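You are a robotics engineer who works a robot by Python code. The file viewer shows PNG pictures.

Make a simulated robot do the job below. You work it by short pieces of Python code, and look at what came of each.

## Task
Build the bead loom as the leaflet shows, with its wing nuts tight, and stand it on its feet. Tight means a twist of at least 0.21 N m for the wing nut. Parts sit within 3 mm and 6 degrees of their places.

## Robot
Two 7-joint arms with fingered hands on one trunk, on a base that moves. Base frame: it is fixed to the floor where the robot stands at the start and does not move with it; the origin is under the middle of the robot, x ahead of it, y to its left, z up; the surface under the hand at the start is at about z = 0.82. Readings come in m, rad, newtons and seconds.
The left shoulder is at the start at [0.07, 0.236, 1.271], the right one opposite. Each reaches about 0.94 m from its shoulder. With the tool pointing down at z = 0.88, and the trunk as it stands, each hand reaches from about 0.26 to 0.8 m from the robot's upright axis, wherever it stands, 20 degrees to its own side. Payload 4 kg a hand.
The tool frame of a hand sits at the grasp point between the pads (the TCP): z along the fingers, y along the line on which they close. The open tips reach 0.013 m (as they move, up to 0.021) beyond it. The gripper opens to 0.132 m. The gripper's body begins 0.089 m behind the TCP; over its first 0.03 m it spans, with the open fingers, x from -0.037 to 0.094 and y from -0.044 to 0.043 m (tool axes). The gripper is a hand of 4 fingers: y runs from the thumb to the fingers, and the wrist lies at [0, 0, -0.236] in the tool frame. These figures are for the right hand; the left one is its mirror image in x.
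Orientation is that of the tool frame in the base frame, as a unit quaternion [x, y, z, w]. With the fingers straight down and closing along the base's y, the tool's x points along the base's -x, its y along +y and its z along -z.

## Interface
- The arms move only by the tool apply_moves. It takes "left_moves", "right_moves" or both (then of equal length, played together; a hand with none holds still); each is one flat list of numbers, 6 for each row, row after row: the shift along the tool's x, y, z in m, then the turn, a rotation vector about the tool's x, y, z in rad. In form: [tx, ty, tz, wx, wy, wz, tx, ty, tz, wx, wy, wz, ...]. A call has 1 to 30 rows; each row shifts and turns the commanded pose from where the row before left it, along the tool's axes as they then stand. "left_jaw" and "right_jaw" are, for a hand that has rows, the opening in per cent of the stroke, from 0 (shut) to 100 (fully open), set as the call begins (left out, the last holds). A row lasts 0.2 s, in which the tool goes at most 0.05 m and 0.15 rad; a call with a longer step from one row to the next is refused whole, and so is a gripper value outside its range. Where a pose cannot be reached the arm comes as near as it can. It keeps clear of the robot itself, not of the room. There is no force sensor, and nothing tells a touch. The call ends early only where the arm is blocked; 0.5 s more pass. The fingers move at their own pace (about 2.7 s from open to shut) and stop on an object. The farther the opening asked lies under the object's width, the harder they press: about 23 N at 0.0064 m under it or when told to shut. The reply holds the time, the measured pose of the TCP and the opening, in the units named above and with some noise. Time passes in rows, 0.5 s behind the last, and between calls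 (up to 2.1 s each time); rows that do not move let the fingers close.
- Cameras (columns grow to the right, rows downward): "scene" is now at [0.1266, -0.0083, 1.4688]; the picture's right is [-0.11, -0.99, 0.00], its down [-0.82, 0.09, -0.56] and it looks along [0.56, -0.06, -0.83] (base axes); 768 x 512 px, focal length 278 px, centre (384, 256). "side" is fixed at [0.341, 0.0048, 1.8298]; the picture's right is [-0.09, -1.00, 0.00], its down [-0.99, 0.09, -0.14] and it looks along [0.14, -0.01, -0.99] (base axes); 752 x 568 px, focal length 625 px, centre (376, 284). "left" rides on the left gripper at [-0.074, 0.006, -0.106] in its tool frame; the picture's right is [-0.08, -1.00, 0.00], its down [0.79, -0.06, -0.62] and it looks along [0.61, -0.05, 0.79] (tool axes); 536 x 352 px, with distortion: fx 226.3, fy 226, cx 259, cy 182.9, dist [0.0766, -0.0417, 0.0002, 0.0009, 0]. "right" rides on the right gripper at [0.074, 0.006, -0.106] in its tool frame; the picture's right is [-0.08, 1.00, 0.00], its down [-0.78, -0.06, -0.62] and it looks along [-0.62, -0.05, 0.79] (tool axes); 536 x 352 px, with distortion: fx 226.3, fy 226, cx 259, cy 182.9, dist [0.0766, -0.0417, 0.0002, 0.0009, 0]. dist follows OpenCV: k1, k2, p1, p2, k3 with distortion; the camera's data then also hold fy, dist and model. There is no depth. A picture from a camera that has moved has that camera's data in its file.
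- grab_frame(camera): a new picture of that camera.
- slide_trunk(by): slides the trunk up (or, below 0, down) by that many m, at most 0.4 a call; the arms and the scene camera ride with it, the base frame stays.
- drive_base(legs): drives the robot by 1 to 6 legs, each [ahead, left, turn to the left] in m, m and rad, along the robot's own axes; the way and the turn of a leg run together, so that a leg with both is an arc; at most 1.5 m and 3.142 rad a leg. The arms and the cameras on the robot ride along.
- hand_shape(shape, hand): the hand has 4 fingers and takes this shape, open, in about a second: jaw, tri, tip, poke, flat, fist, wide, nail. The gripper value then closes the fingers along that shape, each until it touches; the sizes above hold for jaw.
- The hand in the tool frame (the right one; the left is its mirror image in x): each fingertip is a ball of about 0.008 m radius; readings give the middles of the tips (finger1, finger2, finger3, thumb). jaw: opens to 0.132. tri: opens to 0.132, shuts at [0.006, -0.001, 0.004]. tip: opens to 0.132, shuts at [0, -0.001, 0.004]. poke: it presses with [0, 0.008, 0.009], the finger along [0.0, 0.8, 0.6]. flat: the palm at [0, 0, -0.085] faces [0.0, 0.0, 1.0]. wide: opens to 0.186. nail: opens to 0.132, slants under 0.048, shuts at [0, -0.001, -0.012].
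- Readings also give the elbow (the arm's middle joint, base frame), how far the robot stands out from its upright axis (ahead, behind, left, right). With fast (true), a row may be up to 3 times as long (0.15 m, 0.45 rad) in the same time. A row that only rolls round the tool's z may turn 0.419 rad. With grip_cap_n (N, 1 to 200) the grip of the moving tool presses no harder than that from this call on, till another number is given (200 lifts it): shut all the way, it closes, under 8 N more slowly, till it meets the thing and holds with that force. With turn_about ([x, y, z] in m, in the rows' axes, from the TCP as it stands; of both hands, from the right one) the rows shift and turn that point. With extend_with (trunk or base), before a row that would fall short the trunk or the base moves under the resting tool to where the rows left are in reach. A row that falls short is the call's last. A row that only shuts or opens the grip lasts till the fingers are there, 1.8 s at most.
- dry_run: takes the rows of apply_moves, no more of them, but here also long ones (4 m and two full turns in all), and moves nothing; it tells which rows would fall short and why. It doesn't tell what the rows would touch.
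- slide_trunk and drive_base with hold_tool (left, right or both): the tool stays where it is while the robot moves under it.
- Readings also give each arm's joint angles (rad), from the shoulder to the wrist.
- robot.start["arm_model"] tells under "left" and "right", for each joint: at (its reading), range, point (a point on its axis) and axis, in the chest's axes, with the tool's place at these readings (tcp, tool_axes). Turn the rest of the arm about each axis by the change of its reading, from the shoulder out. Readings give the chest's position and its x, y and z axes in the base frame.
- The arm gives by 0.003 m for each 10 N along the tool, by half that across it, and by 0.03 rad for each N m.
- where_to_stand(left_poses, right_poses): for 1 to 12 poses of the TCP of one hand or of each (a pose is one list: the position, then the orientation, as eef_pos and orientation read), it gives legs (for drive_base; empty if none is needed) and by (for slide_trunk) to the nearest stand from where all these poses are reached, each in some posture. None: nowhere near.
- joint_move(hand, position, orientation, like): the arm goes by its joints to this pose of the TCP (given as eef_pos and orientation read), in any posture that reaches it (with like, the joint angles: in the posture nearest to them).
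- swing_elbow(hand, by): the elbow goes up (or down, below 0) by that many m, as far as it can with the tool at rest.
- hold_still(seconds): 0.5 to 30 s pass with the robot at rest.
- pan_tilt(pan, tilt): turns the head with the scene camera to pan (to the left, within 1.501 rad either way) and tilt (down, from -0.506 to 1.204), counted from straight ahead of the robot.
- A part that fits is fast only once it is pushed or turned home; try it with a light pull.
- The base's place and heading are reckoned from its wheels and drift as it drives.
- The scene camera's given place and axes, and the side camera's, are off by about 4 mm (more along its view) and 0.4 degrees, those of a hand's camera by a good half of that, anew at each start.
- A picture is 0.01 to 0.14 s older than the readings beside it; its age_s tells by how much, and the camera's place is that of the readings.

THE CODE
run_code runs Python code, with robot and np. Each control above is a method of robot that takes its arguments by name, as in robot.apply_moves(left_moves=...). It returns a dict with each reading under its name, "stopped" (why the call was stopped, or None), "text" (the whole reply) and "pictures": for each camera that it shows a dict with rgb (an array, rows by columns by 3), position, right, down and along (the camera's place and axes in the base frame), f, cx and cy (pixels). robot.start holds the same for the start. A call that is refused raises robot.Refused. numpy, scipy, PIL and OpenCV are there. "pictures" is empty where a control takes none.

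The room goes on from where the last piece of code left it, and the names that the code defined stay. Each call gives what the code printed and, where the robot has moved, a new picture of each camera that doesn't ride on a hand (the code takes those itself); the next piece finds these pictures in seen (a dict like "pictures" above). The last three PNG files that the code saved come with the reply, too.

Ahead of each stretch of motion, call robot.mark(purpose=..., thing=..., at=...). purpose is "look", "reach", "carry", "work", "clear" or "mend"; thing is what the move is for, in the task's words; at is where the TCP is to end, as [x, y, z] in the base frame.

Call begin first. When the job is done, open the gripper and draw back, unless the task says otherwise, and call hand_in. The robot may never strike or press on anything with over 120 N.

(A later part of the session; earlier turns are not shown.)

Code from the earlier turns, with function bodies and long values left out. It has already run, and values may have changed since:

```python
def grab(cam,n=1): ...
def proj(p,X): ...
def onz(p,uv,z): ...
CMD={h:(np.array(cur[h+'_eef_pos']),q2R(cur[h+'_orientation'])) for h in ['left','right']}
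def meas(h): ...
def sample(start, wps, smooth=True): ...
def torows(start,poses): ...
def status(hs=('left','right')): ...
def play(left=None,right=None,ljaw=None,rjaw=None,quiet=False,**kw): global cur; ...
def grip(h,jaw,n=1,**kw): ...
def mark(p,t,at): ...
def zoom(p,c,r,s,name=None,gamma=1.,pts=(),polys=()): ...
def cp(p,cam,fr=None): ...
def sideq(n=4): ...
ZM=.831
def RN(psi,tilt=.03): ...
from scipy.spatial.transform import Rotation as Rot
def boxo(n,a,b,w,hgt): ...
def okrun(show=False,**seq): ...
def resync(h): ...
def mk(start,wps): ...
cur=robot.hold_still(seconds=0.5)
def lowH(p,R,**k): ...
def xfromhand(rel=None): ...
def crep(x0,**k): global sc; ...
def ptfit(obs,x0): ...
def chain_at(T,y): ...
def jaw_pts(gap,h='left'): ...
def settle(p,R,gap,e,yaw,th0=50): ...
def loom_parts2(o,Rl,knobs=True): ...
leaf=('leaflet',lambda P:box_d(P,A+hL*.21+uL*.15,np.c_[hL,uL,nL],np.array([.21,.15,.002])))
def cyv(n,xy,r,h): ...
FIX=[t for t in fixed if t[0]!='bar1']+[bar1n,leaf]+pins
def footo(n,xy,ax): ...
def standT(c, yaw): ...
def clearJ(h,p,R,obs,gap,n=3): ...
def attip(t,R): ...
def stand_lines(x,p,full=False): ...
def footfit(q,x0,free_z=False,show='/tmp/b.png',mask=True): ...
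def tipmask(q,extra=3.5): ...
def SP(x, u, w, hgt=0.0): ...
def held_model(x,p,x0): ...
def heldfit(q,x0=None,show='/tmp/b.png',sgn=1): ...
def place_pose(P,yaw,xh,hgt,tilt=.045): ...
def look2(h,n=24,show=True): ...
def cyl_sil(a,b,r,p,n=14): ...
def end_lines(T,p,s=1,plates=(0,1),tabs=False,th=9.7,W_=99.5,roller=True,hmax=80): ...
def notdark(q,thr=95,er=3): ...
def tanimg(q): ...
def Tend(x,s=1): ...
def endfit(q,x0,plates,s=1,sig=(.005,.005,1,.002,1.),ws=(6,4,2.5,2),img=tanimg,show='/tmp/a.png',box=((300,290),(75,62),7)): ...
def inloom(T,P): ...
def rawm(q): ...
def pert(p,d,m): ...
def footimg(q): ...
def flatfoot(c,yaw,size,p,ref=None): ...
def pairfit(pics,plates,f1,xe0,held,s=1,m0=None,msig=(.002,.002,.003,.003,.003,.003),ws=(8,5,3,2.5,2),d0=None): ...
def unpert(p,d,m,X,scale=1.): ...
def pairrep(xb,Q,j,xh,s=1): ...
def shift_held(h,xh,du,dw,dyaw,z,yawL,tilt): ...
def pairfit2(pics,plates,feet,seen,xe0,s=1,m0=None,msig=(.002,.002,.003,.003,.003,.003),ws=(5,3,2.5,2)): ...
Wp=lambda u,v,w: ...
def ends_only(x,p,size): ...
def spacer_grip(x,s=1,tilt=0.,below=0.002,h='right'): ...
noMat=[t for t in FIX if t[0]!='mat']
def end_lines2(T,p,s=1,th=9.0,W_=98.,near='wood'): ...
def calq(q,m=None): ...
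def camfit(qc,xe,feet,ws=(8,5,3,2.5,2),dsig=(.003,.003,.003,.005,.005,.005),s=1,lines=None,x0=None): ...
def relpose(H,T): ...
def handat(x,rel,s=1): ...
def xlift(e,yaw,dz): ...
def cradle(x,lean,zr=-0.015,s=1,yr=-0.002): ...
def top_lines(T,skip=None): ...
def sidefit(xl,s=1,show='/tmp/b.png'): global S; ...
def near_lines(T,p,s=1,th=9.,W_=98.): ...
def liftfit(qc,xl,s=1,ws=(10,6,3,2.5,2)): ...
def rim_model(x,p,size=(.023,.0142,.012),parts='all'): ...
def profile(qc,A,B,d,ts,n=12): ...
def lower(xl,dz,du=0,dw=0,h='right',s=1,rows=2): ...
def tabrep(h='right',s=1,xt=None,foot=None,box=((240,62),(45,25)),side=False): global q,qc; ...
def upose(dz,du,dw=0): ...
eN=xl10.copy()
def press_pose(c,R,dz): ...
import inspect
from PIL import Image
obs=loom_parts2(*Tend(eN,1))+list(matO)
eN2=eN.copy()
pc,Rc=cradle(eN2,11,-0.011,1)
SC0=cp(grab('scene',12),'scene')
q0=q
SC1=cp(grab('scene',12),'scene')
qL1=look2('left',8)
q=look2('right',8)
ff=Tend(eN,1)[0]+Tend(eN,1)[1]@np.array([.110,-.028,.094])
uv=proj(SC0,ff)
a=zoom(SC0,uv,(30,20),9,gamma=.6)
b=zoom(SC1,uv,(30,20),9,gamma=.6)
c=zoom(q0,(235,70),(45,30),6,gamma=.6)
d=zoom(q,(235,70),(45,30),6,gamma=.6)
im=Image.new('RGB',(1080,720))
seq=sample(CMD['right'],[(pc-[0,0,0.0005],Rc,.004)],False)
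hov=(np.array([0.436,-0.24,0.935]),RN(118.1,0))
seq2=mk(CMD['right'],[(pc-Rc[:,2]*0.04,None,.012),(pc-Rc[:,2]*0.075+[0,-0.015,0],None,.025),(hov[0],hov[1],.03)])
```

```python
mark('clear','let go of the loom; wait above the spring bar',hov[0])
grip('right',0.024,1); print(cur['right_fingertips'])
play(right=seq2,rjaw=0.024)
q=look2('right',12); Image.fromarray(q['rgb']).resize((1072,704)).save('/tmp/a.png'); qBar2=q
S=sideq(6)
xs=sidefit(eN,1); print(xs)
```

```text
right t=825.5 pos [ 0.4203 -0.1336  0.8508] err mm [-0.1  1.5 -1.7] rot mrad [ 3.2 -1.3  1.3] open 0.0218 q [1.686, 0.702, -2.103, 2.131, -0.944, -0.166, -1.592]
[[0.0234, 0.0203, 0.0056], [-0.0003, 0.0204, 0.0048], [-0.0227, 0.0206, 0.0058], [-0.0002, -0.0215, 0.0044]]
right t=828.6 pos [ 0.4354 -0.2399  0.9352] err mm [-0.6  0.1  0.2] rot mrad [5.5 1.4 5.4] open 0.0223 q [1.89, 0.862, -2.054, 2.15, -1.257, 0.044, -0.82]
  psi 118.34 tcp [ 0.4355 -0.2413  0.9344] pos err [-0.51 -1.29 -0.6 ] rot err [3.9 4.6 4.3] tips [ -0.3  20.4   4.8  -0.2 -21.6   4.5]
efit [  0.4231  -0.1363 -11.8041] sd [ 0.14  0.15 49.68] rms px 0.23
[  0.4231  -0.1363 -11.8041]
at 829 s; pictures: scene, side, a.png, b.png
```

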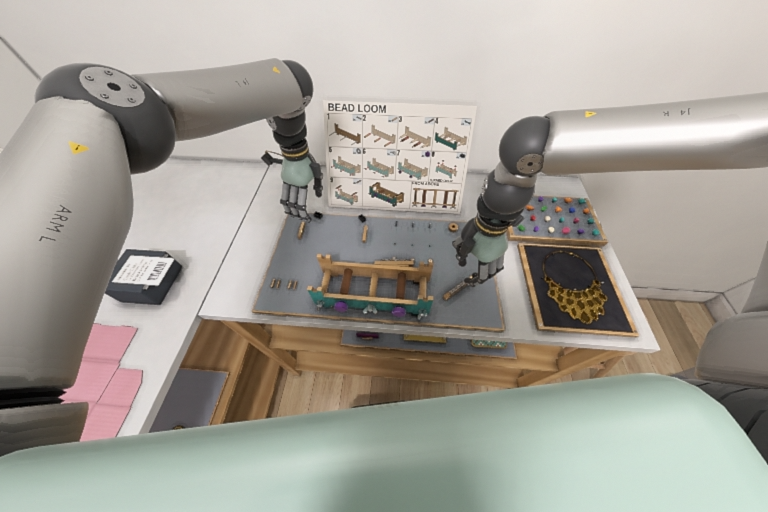

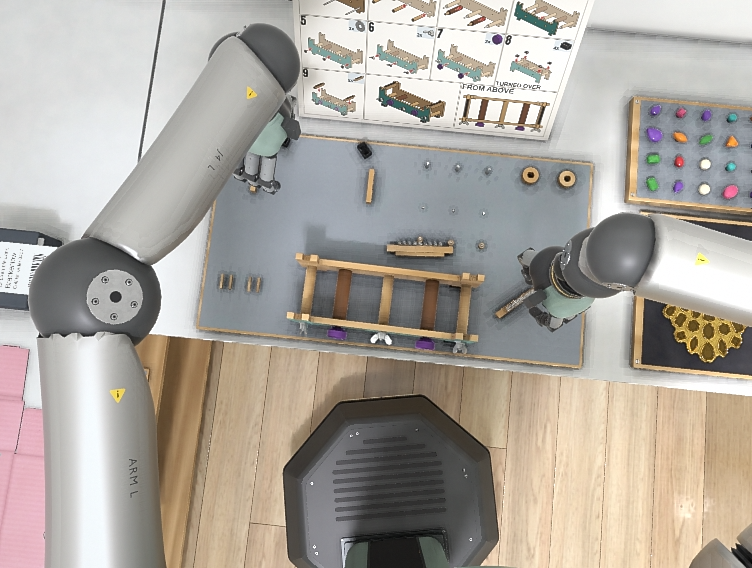

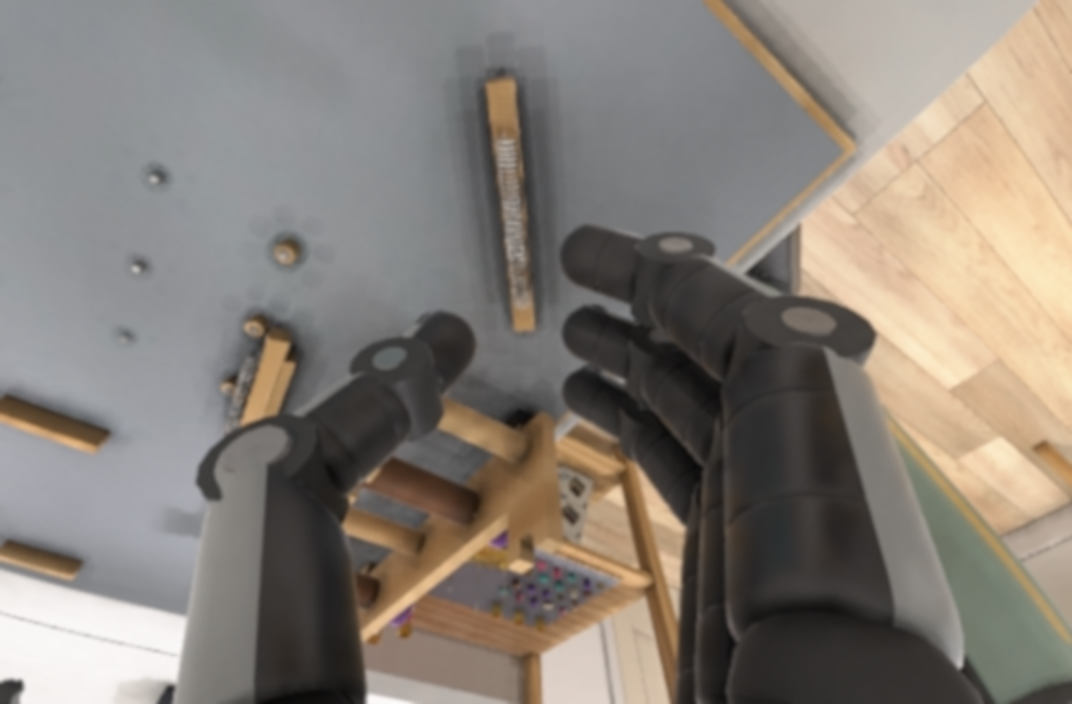

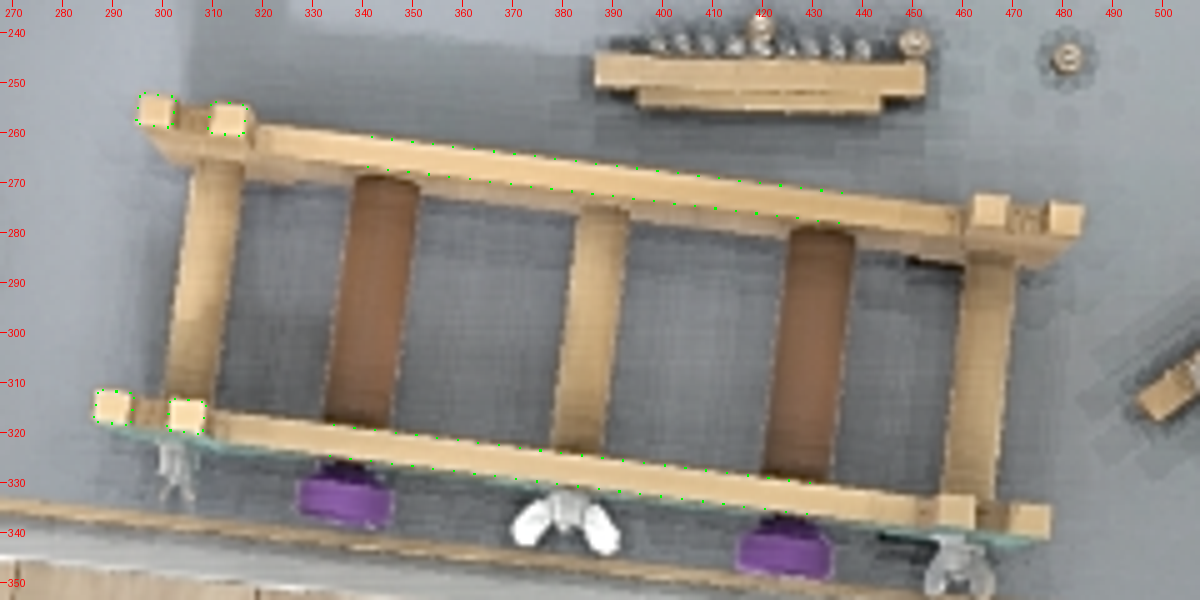

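```python
qF=look2('left',24)
print(cur['left_joint angles'],cur['left_elbow'] if 'left_elbow' in cur else [k for k in cur])
zoom(qF,(330,80),(40,30),12,'/tmp/a.png',gamma=0.5)
f1=footfit(qF,[*onz(qF,(330.5,79),ZM+.008)[:2],53,.023,.0142,.012],show='/tmp/b.png'); print(f1)
print([onz(qF,uv,ZM).round(4) for uv in [(343,10),(343,150),(348,10),(348,150)]])
S=sideq(8); zoom(S,(325,155),(60,30),9,'/tmp/c.png',gamma=0.6)
```

```text
psi 61.95 tcp [0.6749 0.1318 0.9425] pos err [-0.07  1.77 -2.52] rot err [ 1.3  2.6 -0.8] tips [  0.1  45.7   4.3  -0.5 -47.5   4.3]
[1.777, 0.056, -2.26, 0.862, -1.208, 0.602, -1.23] [0.4174, 0.231, 1.3242]
efit [ 0.7347  0.1308 58.8942  0.0232  0.016   0.0125] sd [  0.12   0.15 843.09   0.18   0.29   0.58] rms px 0.53
in tool [-27.25 -58.17 102.81] yaw - psi -3.06
[ 0.7347  0.1308 58.8942  0.0232  0.016   0.0125]
[array([0.7538, 0.1722, 0.831 ]), array([0.7322, 0.0543, 0.831 ]), array([0.7572, 0.1707, 0.831 ]), array([0.7369, 0.0523, 0.831 ])]
at 829 s; pictures: a.png, b.png, c.png
```

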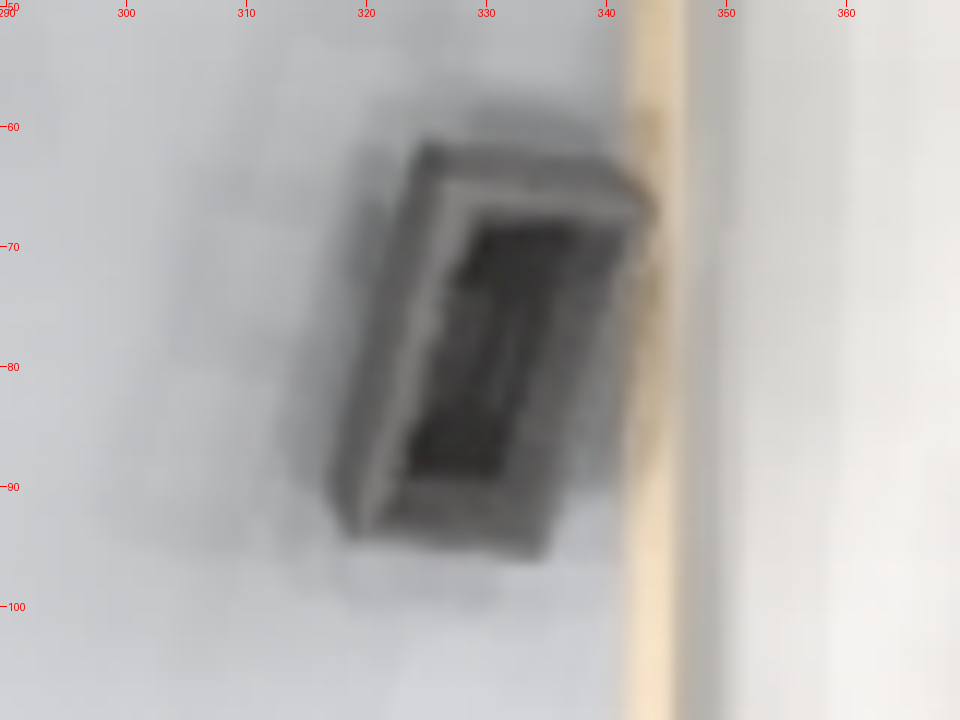

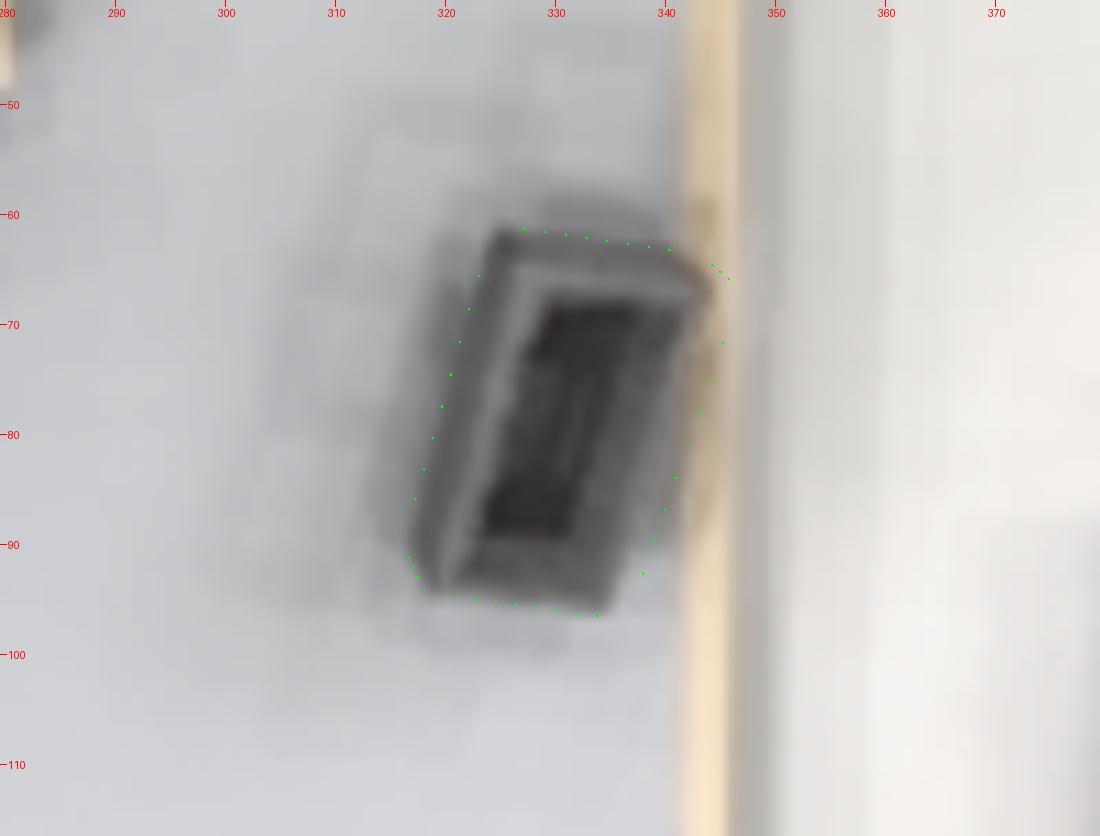

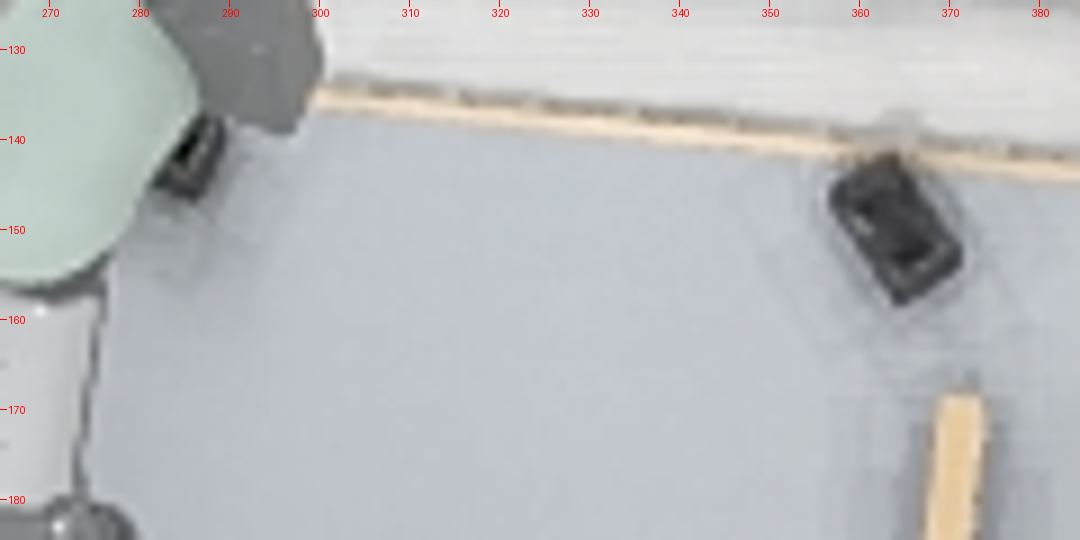

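```python
C=np.array([onz(qF,uv,ZM+0.013) for uv in [(325.7,64.5),(344,66.5),(334.5,96.5),(319,94.3)]]); print(C.round(4),C.mean(0))
a=(C[0]+C[1]-C[2]-C[3])/2; print(np.linalg.norm(a),np.degrees(np.arctan2(a[1],a[0])),np.linalg.norm((C[1]+C[2]-C[0]-C[3])/2))
C2=np.array([onz(S,uv,ZM+0.013) for uv in [(356.5,146.3),(363.7,141.2),(371.3,152.2),(364.3,157.2)]]); print(C2.round(4),C2.mean(0)); a=(C2[0]+C2[1]-C2[2]-C2[3])/2; print(np.linalg.norm(a),np.degrees(np.arctan2(a[1],a[0])))
F1=np.r_[C.mean(0)[:2],ZM+0.0148]
for psi in (59,):
  for tilt in (0.02,):
    R=RN(psi,tilt)
    seq=mk(CMD['left'],[(F1+[0,0,0.03],R,.03),(F1,None,.012)])
    r=robot.dry_run(left_moves=torows(CMD['left'],seq)); print(r['text'][:900])
    print(clearJ('left',F1,R,FIX,0.024,5))
print(robot.start['arm_model']['left'])
```

```text
[[0.7327 0.1451 0.844 ]
 [0.7454 0.1379 0.844 ]
 [0.734  0.1179 0.844 ]
 [0.7224 0.1249 0.844 ]] [0.7336 0.1315 0.844 ]
0.022838970654426863 61.635250130353704 0.014046764377497929
[[ 0.7095  0.0071  0.844 ]
 [ 0.7172 -0.0054  0.844 ]
 [ 0.6973 -0.0164  0.844 ]
 [ 0.6897 -0.0042  0.844 ]] [ 0.7034 -0.0047  0.844 ]
0.022723272991447833 29.30125429814876
left hand would fall short: row 3, 4, 5 (row 3: joint 3 at its end (1 is at the shoulder); short by 0.013 m and 0.0 rad; another posture of the arm reaches the last pose; with extend_with the robot looks for a place from which the rows are in reach)
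left fingertips at the last pose, as now bent (base frame): [[0.706, 0.175, 0.839], [0.693, 0.155, 0.84], [0.681, 0.136, 0.84], [0.773, 0.107, 0.839]]
[(2.1, 'mat', 'th.0'), (14.0, 'railL', 'f1.0'), (17.7, 'leaflet', 'th.1'), (128.3, 'railR', 'f3.0'), (183.0, 'rail4', 'f3.1')]
{'at': [2.01027, 0.65572, -1.78268, 2.0635, -1.46067, 0.33144, -1.75231], 'range': [[-1.15192, 2.96706], [-0.40143, 2.56563], [-2.56563, 2.56563], [0.03491, 2.51327], [-1.46608, 1.46608], [-2.00713, 2.00713], [-3.00197, 3.00197]], 'point': [[0.0658, 0.1626, 0.0005], [0.0658, 0.2358, 0.0004], [0.1404, 0.2994, 0.0358], [0.3343, 0.4233, 0.1204], [0.4237, 0.1566, 0.102], [0.4492, 0.1612, 0.0279], [0.4495, 0.1612, -0.0271]], 'axis': [[0.0, -1.0, 0.0003], [-0.4285, 0.0002, 0.9035], [-0.7161, -0.6098, -0.3395], [0.3031, 0.1664, -0.9383], [-0.9283, -0.1708, -0.3302], [-0.1806, 0.9836, -0.001], [-0.0052, 0.0001, 1.0]], 'slides': [False, False, False, False, False, False, False], 'tcp': [0.4504, 0.1612, -0.2084], 'tool_axes': [[-1.0, 0.0, -0.0052], [0.0, 1.0, -0.0001], [0.0052, -0.0001, -1.0]]}
at 829 s; pictures: scene, side
```

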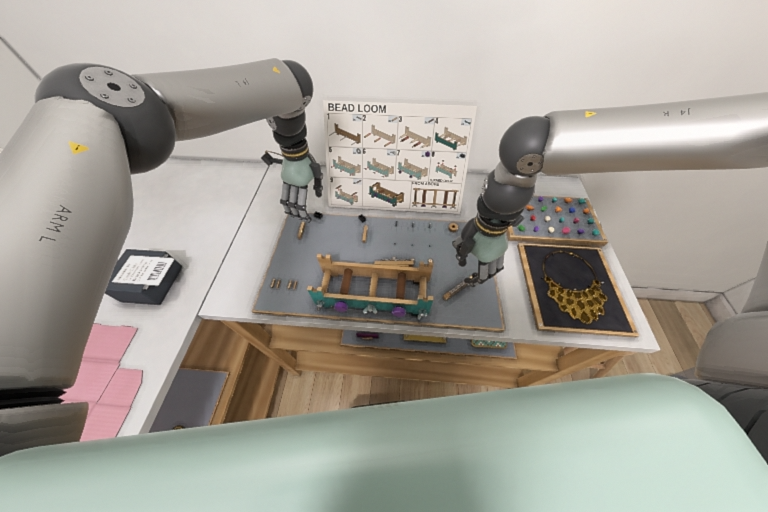

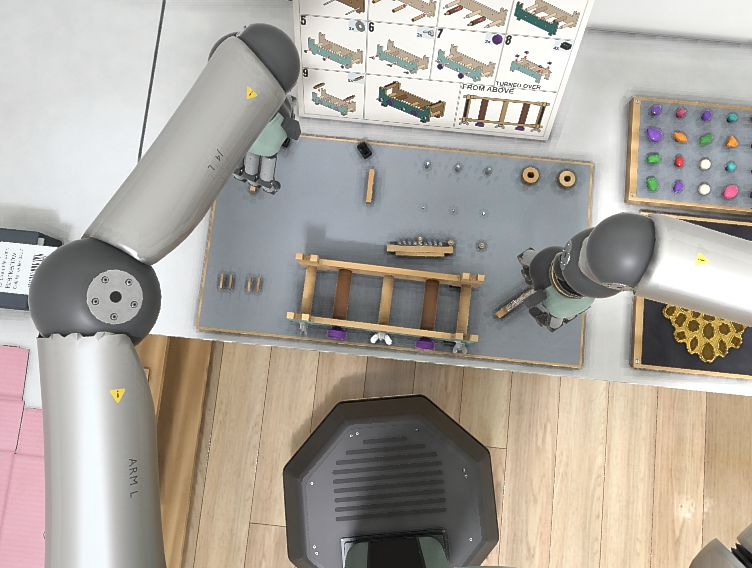

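```python
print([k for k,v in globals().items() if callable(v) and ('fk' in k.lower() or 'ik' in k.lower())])
print([k for k in cur])
AM=robot.start['arm_model']
def FK(h,qv,ch=None):
    m=AM[h]; T=np.eye(4)
    for a0,pt,ax,qq in zip(m['at'],m['point'],m['axis'],qv):
        R=Rot.from_rotvec(np.array(ax)/np.linalg.norm(ax)*(qq-a0)).as_matrix(); M=np.eye(4); M[:3,:3]=R; M[:3,3]=np.array(pt)-R@np.array(pt); T=T@M
        if pt is m['point'][2]: el=(T@np.r_[m['point'][3],1])[:3]
    p=(T@np.r_[m['tcp'],1])[:3]; R=T[:3,:3]@np.array(m['tool_axes']).T
    cp_,cR=ch; return cp_+cR@p,cR@R,cp_+cR@el
print({k:cur[k] for k in cur if 'chest' in k})
```

```text
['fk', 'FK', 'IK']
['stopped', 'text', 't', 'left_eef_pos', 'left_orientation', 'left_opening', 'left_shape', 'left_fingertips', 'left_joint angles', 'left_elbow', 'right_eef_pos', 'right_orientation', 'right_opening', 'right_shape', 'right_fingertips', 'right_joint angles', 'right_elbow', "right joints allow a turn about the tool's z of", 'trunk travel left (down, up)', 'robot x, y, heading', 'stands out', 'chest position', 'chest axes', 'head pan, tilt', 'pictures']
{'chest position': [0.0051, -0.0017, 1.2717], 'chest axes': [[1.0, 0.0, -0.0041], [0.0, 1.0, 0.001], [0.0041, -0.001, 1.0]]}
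at 829 s; pictures: none, as the robot has not moved
```

```python
from scipy.optimize import least_squares
def chest(): return np.array(cur['chest position']),np.array(cur['chest axes']).T
print(FK('left',cur['left_joint angles'],chest()),meas('left'),cur['trunk travel left (down, up)'])
def ik3(h,p,R,q0,j3=None,ch=None,w=1e-3):
    ch=ch or chest(); rg=np.array(AM[h]['range']); q0=np.array(q0,float)
    def res(qv):
        pp,RR,_=FK(h,qv,ch); r=np.r_[pp-p,0.2*Rot.from_matrix(RR@R.T).as_rotvec(),w*(qv-q0)*0.1]
        return r if j3 is None else np.r_[r,0.1*(qv[2]-j3)]
    s=least_squares(res,np.clip(q0,rg[:,0]+.011,rg[:,1]-.011),bounds=(rg[:,0]+.01,rg[:,1]-.01)); return s.x,np.linalg.norm(s.fun[:6])*1e3,FK(h,s.x,ch)[2]
R=RN(61,.02)
for j3 in (-2.5,-2.3,-2.1,-1.9,-1.7,-1.5,-1.2):
    a=ik3('left',F1,R,cur['left_joint angles'],j3); print(j3,a[0].round(2),round(a[1],2),a[2].round(3))
```

```text
(array([0.6718, 0.1292, 0.9461]), array([[-0.4708, -0.8814, -0.038 ],
       [-0.8822,  0.4703,  0.0214],
       [-0.001 ,  0.0436, -0.9991]]), array([0.4158, 0.2293, 1.3235])) (array([0.6739, 0.1302, 0.9421]), array([[-0.4694, -0.882 , -0.0422],
       [-0.883 ,  0.4688,  0.0236],
       [-0.0011,  0.0483, -0.9988]])) [-0.75, 0.19]
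-2.5 [ 1.48 -0.13 -2.55  0.36 -0.94  0.81 -1.24] 16.16 [0.409 0.172 1.216]
-2.3 [ 1.47 -0.11 -2.35  0.33 -1.07  0.64 -1.4 ] 21.25 [0.41  0.175 1.215]
-2.1 [ 1.45 -0.09 -2.14  0.3  -1.17  0.46 -1.54] 25.12 [0.41  0.177 1.214]
-1.9 [ 1.43 -0.08 -1.93  0.26 -1.24  0.27 -1.66] 27.85 [0.41  0.179 1.212]
-1.7 [ 1.41 -0.07 -1.72  0.21 -1.28  0.08 -1.77] 29.58 [0.41  0.18  1.211]
-1.5 [ 1.39 -0.07 -1.51  0.17 -1.29 -0.12 -1.87] 30.42 [0.41  0.18  1.211]
-1.2 [ 1.37 -0.07 -1.18  0.09 -1.27 -0.41 -2.04] 29.93 [0.411 0.181 1.214]
at 829 s; pictures: none, as the robot has not moved
```

```python
F2=np.r_[C2.mean(0)[:2],ZM+0.0148]
xs6=np.r_[xs,eN[3:]]; T=Tend(xs6,1)
eL=np.r_[(T[0]+T[1]@[-.122,0,.04975])[:2],xs[2],0,-0.01,0]; print(eL)
Lw=standT((0,0),xs[2])[1]
PR=T[0]+T[1]@np.array([-.110-.070,-.032,.00525]); PF=T[0]+T[1]@np.array([-.110-.070,-.032,.09425]); print(PR,PF)
for dz in (-0.05,-0.07,-0.09):
    ch=(chest()[0]+[0,0,dz],chest()[1]); print('dz',dz)
    for nm,h,p,R in [('F1','left',F1,RN(61.6,.02)),('F2','left',F2,RN(29.3,.02)),('PR','left',np.r_[PR[:2],.845],RN(78,.02)),('PF','left',np.r_[PF[:2],.845],RN(78,.02)),('cr','left',*cradle(eL,11,-.011,-1)),('hovR','right',*CMD['right'])]:
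        a=ik3(h,p,R,cur[h+'_joint angles'],None,ch); print('  ',nm,a[0].round(2),round(a[1],2),a[2].round(3))
```

```text
[  0.473    0.1025 -11.8041   0.      -0.01     0.    ]
[0.5284 0.1499 0.8312] [0.4413 0.1681 0.831 ]
dz -0.05
   F1 [ 1.58 -0.13 -2.56  0.4  -1.01  0.86 -1.26] 11.77 [0.413 0.172 1.197]
   F2 [ 1.58 -0.33 -2.56  0.41 -0.98  0.85 -1.59] 14.27 [0.394 0.104 1.2  ]
   PR [ 1.8   0.45 -2.12  1.7  -1.11  0.17 -0.56] 0.0 [0.39  0.362 1.279]
   PF [ 1.86  0.58 -2.16  2.05 -1.09  0.04 -0.38] 0.0 [0.368 0.404 1.291]
   cr [ 1.92  0.5  -2.26  1.94 -0.8   0.19 -1.96] 0.0 [0.375 0.38  1.31 ]
   hovR [ 1.99  0.87 -2.    2.17 -1.33  0.16 -0.8 ] 0.0 [ 0.302 -0.483  1.309]
dz -0.07
   F1 [ 1.61 -0.13 -2.56  0.41 -1.04  0.88 -1.27] 10.79 [0.414 0.172 1.19 ]
   F2 [ 1.62 -0.33 -2.56  0.43 -1.01  0.88 -1.6 ] 13.01 [0.394 0.104 1.193]
   PR [ 1.84  0.46 -2.11  1.72 -1.14  0.19 -0.55] 0.0 [0.387 0.365 1.271]
   PF [ 1.9   0.59 -2.15  2.07 -1.11  0.08 -0.37] 0.0 [0.363 0.407 1.283]
   cr [ 1.95  0.52 -2.23  1.96 -0.83  0.22 -1.95] 0.0 [0.37  0.384 1.301]
   hovR [ 2.03  0.87 -1.98  2.17 -1.36  0.21 -0.8 ] 0.0 [ 0.297 -0.484  1.299]
dz -0.09
   F1 [ 1.65 -0.13 -2.56  0.43 -1.07  0.9  -1.29] 10.19 [0.414 0.172 1.183]
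   F2 [ 1.66 -0.33 -2.56  0.45 -1.02  0.9  -1.61] 12.11 [0.394 0.104 1.185]
   PR [ 1.87  0.47 -2.09  1.73 -1.16  0.22 -0.55] 0.0 [0.383 0.367 1.263]
   PF [ 1.94  0.6  -2.13  2.09 -1.14  0.12 -0.36] 0.0 [0.358 0.409 1.275]
   cr [ 1.99  0.53 -2.21  1.97 -0.86  0.25 -1.94] 0.0 [0.364 0.388 1.291]
   hovR [ 2.07  0.87 -1.96  2.17 -1.39  0.25 -0.8 ] 0.0 [ 0.293 -0.484  1.288]
at 829 s; pictures: none, as the robot has not moved
```

```python
rng=np.random.default_rng(0)
rg=np.array(AM['left']['range'])
for nm,h,p,R in [('F1','left',F1,RN(61.6,.02)),('F2','left',F2,RN(29.3,.02)),('F2r','right',F2,RN(29.3,.02))]:
    rg=np.array(AM[h]['range']); sols=[]
    for k in range(40):
        q0_=rng.uniform(rg[:,0],rg[:,1]); a=ik3(h,p,R,q0_,w=1e-4)
        if a[1]<3: sols.append(a)
    print(nm,len(sols))
    for a in sorted(sols,key=lambda a:np.abs(a[0]-cur[h+'_joint angles']).sum())[:8]: print('  ',a[0].round(2),round(a[1],2),a[2].round(3))
print(robot.where_to_stand(left_poses=[list(F1)+list(Rot.from_matrix(RN(61.6,.02)).as_quat()),list(F2)+list(Rot.from_matrix(RN(29.3,.02)).as_quat())])['text'])
print(cur['stands out'],cur['robot x, y, heading'])
```

```text
F1 12
   [ 1.21 -0.08 -0.14  0.17 -0.53 -1.37 -2.99] 1.39 [0.406 0.201 1.18 ]
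   [ 1.21 -0.08 -0.14  0.17 -0.53 -1.37 -2.99] 1.39 [0.406 0.201 1.18 ]
   [ 1.21 -0.08 -0.14  0.17 -0.53 -1.37 -2.99] 1.39 [0.406 0.201 1.18 ]
   [ 1.21 -0.08 -0.14  0.17 -0.53 -1.37 -2.99] 1.39 [0.406 0.201 1.18 ]
   [ 1.07 -0.11 -0.08  0.44 -0.21 -1.53  2.99] 0.0 [0.389 0.193 1.135]
   [ 1.06 -0.13 -0.08  0.46 -0.06 -1.54  2.86] 0.0 [0.386 0.187 1.13 ]
   [ 1.06 -0.13 -0.08  0.46 -0.05 -1.54  2.85] 0.0 [0.386 0.187 1.13 ]
   [ 1.09 -0.17 -0.08  0.4   0.3  -1.51  2.53] 0.0 [0.388 0.173 1.141]
F2 14
   [ 1.18 -0.3  -0.19  0.2  -0.29 -1.41  2.71] 0.0 [0.388 0.125 1.175]
   [ 1.18 -0.3  -0.19  0.2  -0.29 -1.41  2.71] 0.0 [0.387 0.125 1.175]
   [ 1.13 -0.3  -0.18  0.3  -0.21 -1.46  2.65] 0.0 [0.382 0.125 1.158]
   [ 1.24 -0.32 -0.18  0.09 -0.25 -1.35  2.68] 0.0 [0.391 0.121 1.194]
   [ 1.09 -0.32 -0.18  0.35 -0.08 -1.49  2.52] 0.0 [0.377 0.121 1.149]
   [ 1.09 -0.33 -0.18  0.35  0.07 -1.49  2.39] 0.0 [0.375 0.115 1.149]
   [ 1.1  -0.34 -0.17  0.34  0.12 -1.48  2.34] 0.0 [0.375 0.113 1.151]
   [ 1.11 -0.35 -0.16  0.31  0.2  -1.46  2.27] 0.0 [0.375 0.11  1.156]
F2r 10
   [ 1.19 -0.26 -0.18  0.19 -0.49 -1.38 -1.29] 0.0 [ 0.393 -0.141  1.177]
   [ 1.18 -0.26 -0.18  0.22 -0.48 -1.39 -1.3 ] 0.0 [ 0.391 -0.141  1.172]
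   [ 1.1  -0.27 -0.15  0.36 -0.39 -1.47 -1.39] 0.0 [ 0.382 -0.141  1.147]
   [ 1.06 -0.28 -0.15  0.43 -0.28 -1.51 -1.49] 0.0 [ 0.377 -0.138  1.136]
   [ 1.05 -0.28 -0.15  0.44 -0.23 -1.52 -1.54] 0.0 [ 0.375 -0.136  1.133]
   [ 1.03 -0.32 -0.16  0.47  0.13 -1.53 -1.86] 0.0 [ 0.368 -0.124  1.129]
   [ 1.04 -0.33 -0.16  0.46  0.19 -1.52 -1.91] 0.0 [ 0.368 -0.121  1.131]
   [ 1.04 -0.33 -0.15  0.45  0.22 -1.52 -1.94] 0.0 [ 0.369 -0.12   1.133]
legs: [[0.0, 0.0, -0.524]]
by: -0.1
[0.749, 0.288, 0.314, 0.56] [0.0014, 0.0018, 0.002]
at 829 s; pictures: scene, side
```

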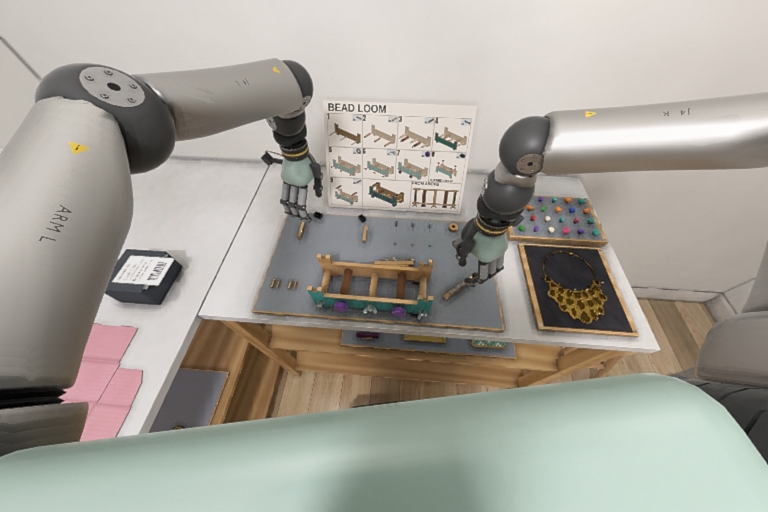

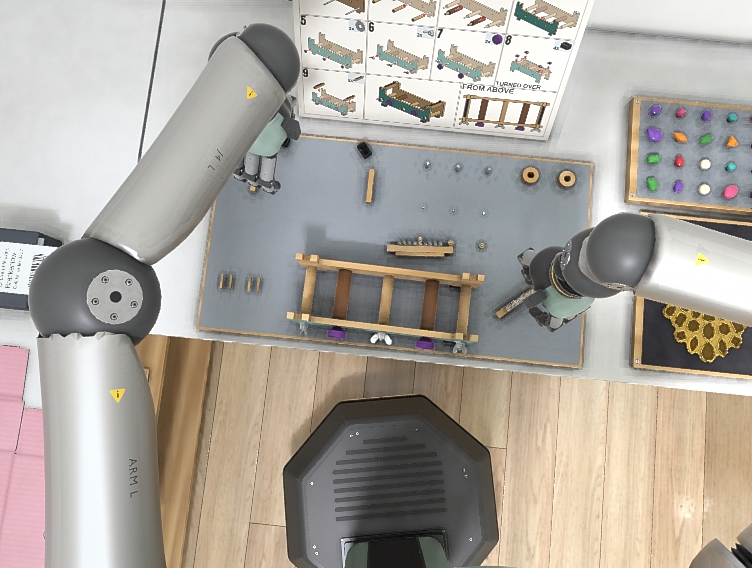

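```python
for dx in (0.05,0.06):
    ch=(chest()[0]+[dx,0,0],chest()[1]); print('dx',dx)
    for nm,h,p,R in [('F1','left',F1,RN(61.6,.02)),('F2','left',F2,RN(29.3,.02)),('PR','left',np.r_[PR[:2],.845],RN(78,.02)),('PF','left',np.r_[PF[:2],.845],RN(78,.02)),('cr','left',*cradle(eL+[.0143,.0685,0,0,0,0],11,-.011,-1)),('bar2','right',np.array([.436,-.24,.846]),RN(118,0)),('notchR','right',np.array([.437,-.068,.93]),RN(168,0))]:
        a=ik3(h,p,R,cur[h+'_joint angles'],None,ch); print('  ',nm,a[0].round(2),round(a[1],2),a[2].round(3))
    print(clearJ('left',CMD['left'][0]+[dx,0,0],CMD['left'][1],FIX,0.075,3),clearJ('left',CMD['left'][0]+[dx,0,0],CMD['left'][1],FIX,0.024,3))
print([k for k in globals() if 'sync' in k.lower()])
SCx=cp(grab('scene',6),'scene'); Image.fromarray(SCx['rgb']).crop((150,280,680,440)).resize((1590,480),Image.BICUBIC).save('/tmp/a.png')
for uv in [(352,396),(423,394),(300,420),(478,425)]: print(uv,[onz(S,uv,z).round(3) for z in (0.05,.3)])
print([onz(S,uv,0.82).round(3) for uv in [(250,345),(400,358),(550,373)]])
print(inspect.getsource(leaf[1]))
```

```text
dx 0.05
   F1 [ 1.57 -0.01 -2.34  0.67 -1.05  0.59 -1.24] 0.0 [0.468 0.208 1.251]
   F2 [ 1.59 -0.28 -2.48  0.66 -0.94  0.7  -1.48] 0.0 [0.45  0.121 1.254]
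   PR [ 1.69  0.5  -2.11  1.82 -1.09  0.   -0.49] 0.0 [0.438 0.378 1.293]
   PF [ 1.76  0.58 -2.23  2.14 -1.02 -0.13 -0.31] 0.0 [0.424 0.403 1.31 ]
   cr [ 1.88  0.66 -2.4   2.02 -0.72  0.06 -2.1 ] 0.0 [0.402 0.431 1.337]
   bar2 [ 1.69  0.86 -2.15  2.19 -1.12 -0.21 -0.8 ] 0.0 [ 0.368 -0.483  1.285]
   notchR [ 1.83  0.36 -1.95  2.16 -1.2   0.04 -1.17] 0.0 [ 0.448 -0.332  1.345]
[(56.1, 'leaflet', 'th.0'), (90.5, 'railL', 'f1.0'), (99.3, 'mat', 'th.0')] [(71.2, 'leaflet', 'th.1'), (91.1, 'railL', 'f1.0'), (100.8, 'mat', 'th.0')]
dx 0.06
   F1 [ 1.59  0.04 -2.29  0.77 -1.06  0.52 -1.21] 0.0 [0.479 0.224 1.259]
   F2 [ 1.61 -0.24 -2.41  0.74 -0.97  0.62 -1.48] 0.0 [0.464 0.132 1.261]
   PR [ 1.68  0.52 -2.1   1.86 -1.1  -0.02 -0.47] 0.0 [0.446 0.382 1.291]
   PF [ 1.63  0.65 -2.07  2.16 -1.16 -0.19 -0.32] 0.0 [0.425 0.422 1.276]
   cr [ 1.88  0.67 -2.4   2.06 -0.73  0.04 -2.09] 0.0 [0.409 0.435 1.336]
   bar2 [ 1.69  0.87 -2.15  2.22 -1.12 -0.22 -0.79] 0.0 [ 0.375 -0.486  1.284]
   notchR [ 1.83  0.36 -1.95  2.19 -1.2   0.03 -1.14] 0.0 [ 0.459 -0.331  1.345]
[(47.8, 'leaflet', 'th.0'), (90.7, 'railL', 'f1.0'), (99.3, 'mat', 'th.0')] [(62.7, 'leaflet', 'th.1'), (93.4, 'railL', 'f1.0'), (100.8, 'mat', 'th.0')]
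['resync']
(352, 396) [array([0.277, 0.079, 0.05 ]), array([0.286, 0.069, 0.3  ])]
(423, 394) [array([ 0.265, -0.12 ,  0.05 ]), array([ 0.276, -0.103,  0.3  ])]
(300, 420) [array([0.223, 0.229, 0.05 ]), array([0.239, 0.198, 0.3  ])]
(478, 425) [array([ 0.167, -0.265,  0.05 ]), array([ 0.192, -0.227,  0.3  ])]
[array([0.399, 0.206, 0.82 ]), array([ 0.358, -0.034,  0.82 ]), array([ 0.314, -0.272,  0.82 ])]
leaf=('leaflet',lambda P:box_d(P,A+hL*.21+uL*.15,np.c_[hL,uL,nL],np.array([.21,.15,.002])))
at 829 s; pictures: a.png
```

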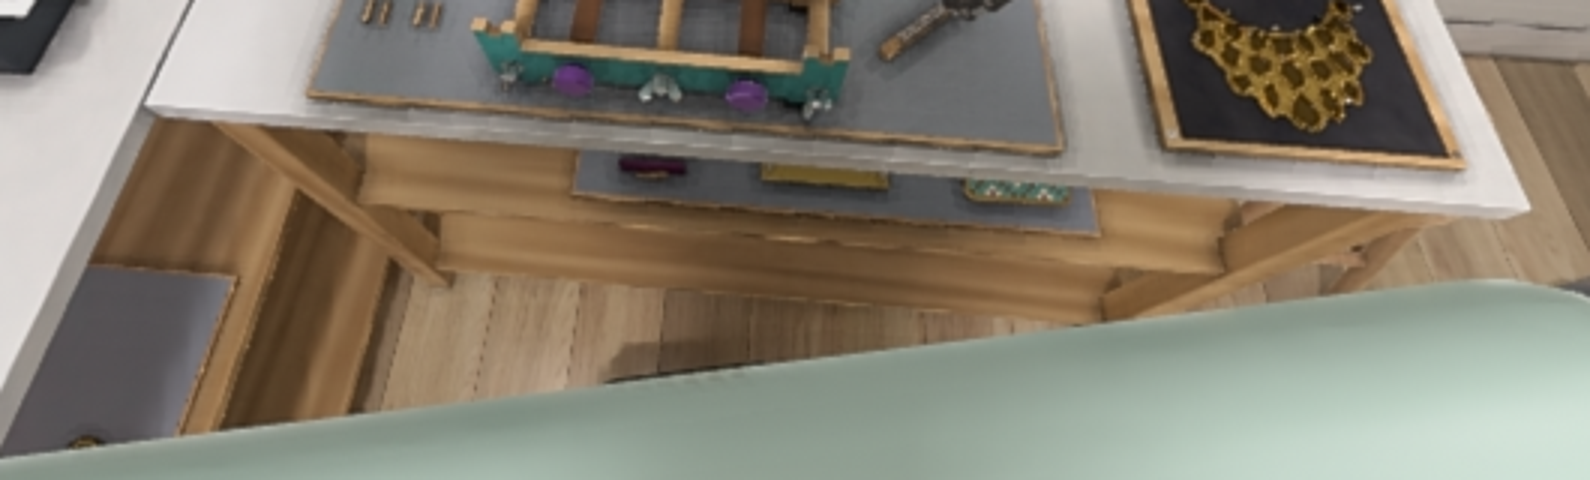

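```python
A_=onz(SCx,(298,375),0); B_=onz(SCx,(517,388),0); print('leg feet',A_.round(3),B_.round(3))
for nm,uv in [('low shelf front',(400,379)),('mid shelf front',(400,358))]:
    print(nm,[(z,onz(SCx,uv,z).round(3)) for z in (0.08,0.12,0.2,0.4,0.45,0.5)])
```

```text
leg feet [0.457 0.385 0.   ] [ 0.28  -0.676  0.   ]
low shelf front [(0.08, array([ 0.369, -0.111,  0.08 ])), (0.12, array([ 0.362, -0.108,  0.12 ])), (0.2, array([ 0.348, -0.103,  0.2  ])), (0.4, array([ 0.313, -0.088,  0.4  ])), (0.45, array([ 0.304, -0.085,  0.45 ])), (0.5, array([ 0.295, -0.081,  0.5  ]))]
mid shelf front [(0.08, array([ 0.463, -0.125,  0.08 ])), (0.12, array([ 0.453, -0.121,  0.12 ])), (0.2, array([ 0.434, -0.115,  0.2  ])), (0.4, array([ 0.385, -0.099,  0.4  ])), (0.45, array([ 0.373, -0.094,  0.45 ])), (0.5, array([ 0.361, -0.09 ,  0.5  ]))]
at 829 s; pictures: none, as the robot has not moved
```

```python
S_before=sideq(8)
mark('reach','foot',[0.73,0.13,0.945])
cur=robot.drive_base(legs=[[0.055,0,0]]); print(cur['stopped'],cur['t'],cur['robot x, y, heading'],cur['chest position']); print(cur['text'][:300])
for h in ('left','right'): CMD[h]=resync(h)
status()
qF=look2('left',24); Image.fromarray(qF['rgb']).resize((1072,704)).save('/tmp/a.png')
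```

```text
None 830.2 [0.0537, 0.0004, -0.002] [0.061, -0.0003, 1.2708]
t: 830.2
left_eef_pos: [0.7303, 0.1298, 0.9427]
left_orientation: [-0.515, 0.857, 0.021, -0.012]
left_opening: 0.0751
left_shape: jaw
left_fingertips: [[-0.0229, 0.0458, 0.0061], [0.0001, 0.0457, 0.0043], [0.0223, 0.046, 0.0047], [-0.0005, -0.0475, 0.0043]]
left_joint angles: [1.778, 0.058, -2.258, 
left resync shift mm [54.2 -0.6 -2.1] mrad [-0.6 -0.3 -0.8] n 20 rms 0.00054
right resync shift mm [54.1  0.5 -1.1] mrad [ 2.9 -0.1  6.2] n 32 rms 0.00035
left t=830.2 pos [0.7303 0.1298 0.9427] err mm [ 1.1  0.4 -0.2] rot mrad [3.1 2.7 0.9] open 0.0751 q [1.778, 0.058, -2.258, 0.866, -1.21, 0.6, -1.229]
right t=830.2 pos [ 0.4902 -0.239   0.9339] err mm [ 0.1  0.5 -0. ] rot mrad [3.6 3.2 0.8] open 0.0223 q [1.89, 0.862, -2.054, 2.152, -1.257, 0.042, -0.82]
  psi 61.99 tcp [0.7309 0.1313 0.9427] pos err [ 1.73  1.92 -0.2 ] rot err [0.9 3.2 0.7] tips [  0.1  45.7   4.3  -0.5 -47.5   4.3]
at 830 s; pictures: scene, side, a.png
```

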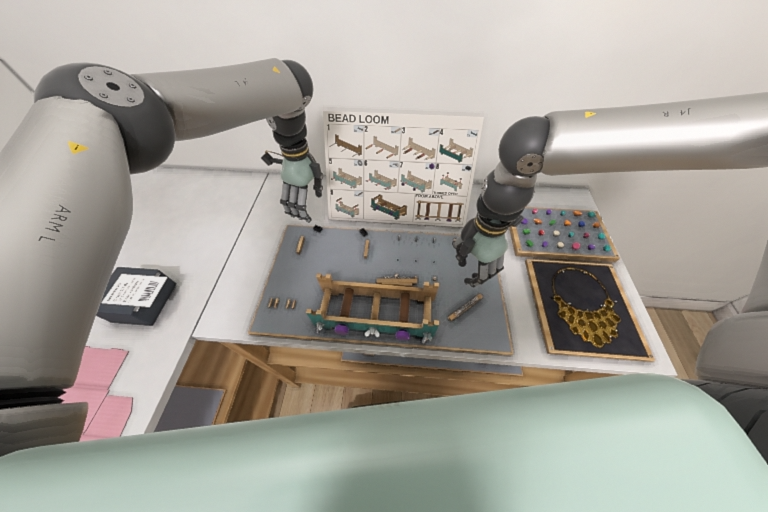

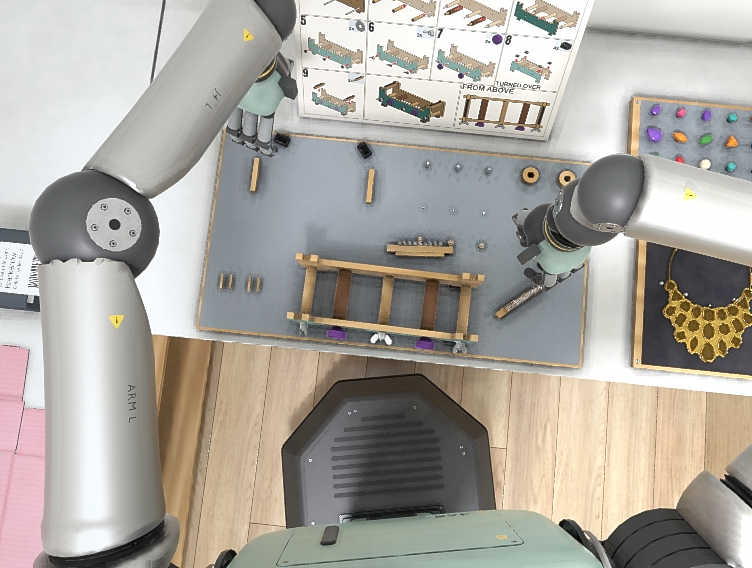

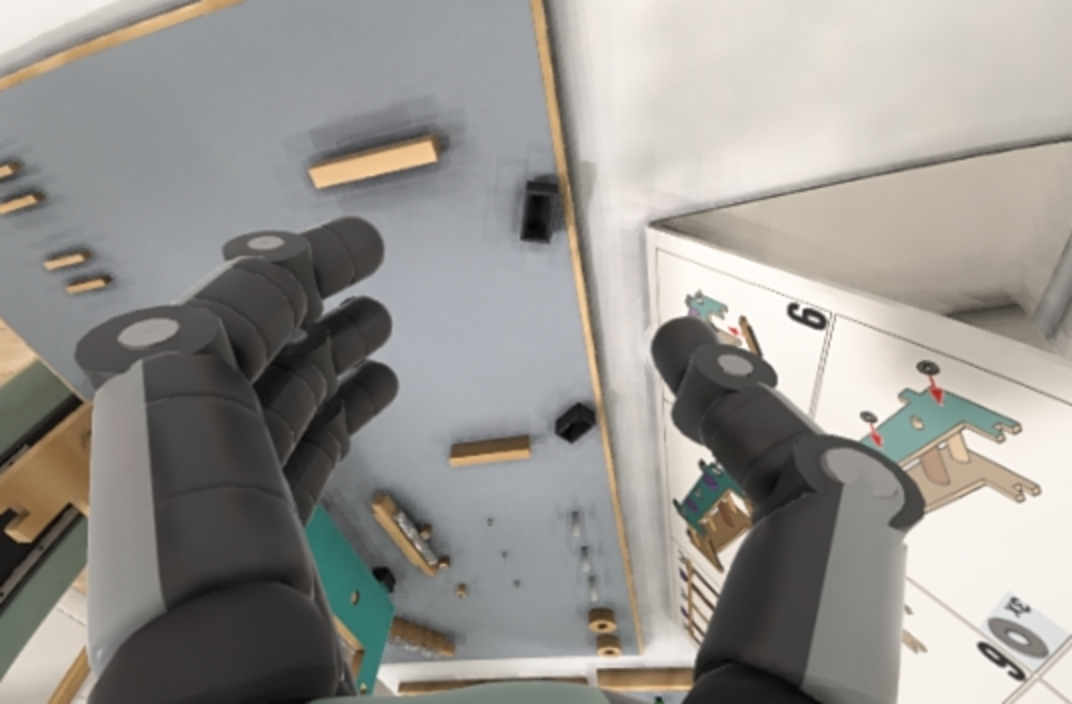

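```python
print(CMD)
f1=footfit(qF,[.7345,.1312,61.6,.023,.0142,.0125],show='/tmp/b.png'); print(f1)
zoom(qF,(288,211),(30,22),16,'/tmp/a.png',gamma=.6,pts=proj(qF,C2))
F1=np.r_[f1[:2],ZM+0.0148]; R=RN(f1[2],.02)
seq=mk(CMD['left'],[(F1+[0,0,0.022],R,.022)])
print(okrun(left=seq+[(F1,R)]),[clearJ('left',p,R_,FIX,0.06,1) for p,R_ in seq])
```

```text
{'left': (array([0.7292, 0.1294, 0.9429]), array([[-0.4702, -0.8817, -0.0394],
       [-0.8826,  0.4697,  0.0205],
       [ 0.0004,  0.0445, -0.999 ]])), 'right': (array([ 0.4901, -0.2395,  0.9339]), array([[ 0.4765, -0.8792,  0.0001],
       [-0.8792, -0.4765,  0.0029],
       [-0.0025, -0.0014, -1.    ]]))}
efit [ 0.7344  0.1317 59.9921  0.0266  0.0126  0.0126] sd [  0.12   0.14 879.34   0.3    0.22   0.31] rms px 0.94
in tool [ -2.05  -7.88 105.4 ] yaw - psi -2.0
[ 0.7344  0.1317 59.9921  0.0266  0.0126  0.0126]
True [[(48.1, 'leaflet', 'th.0')], [(38.2, 'leaflet', 'th.0')], [(28.5, 'leaflet', 'th.0')], [(18.7, 'railL', 'f1.0')], [(15.6, 'railL', 'f1.0')]]
at 830 s; pictures: scene, side, b.png, a.png
```

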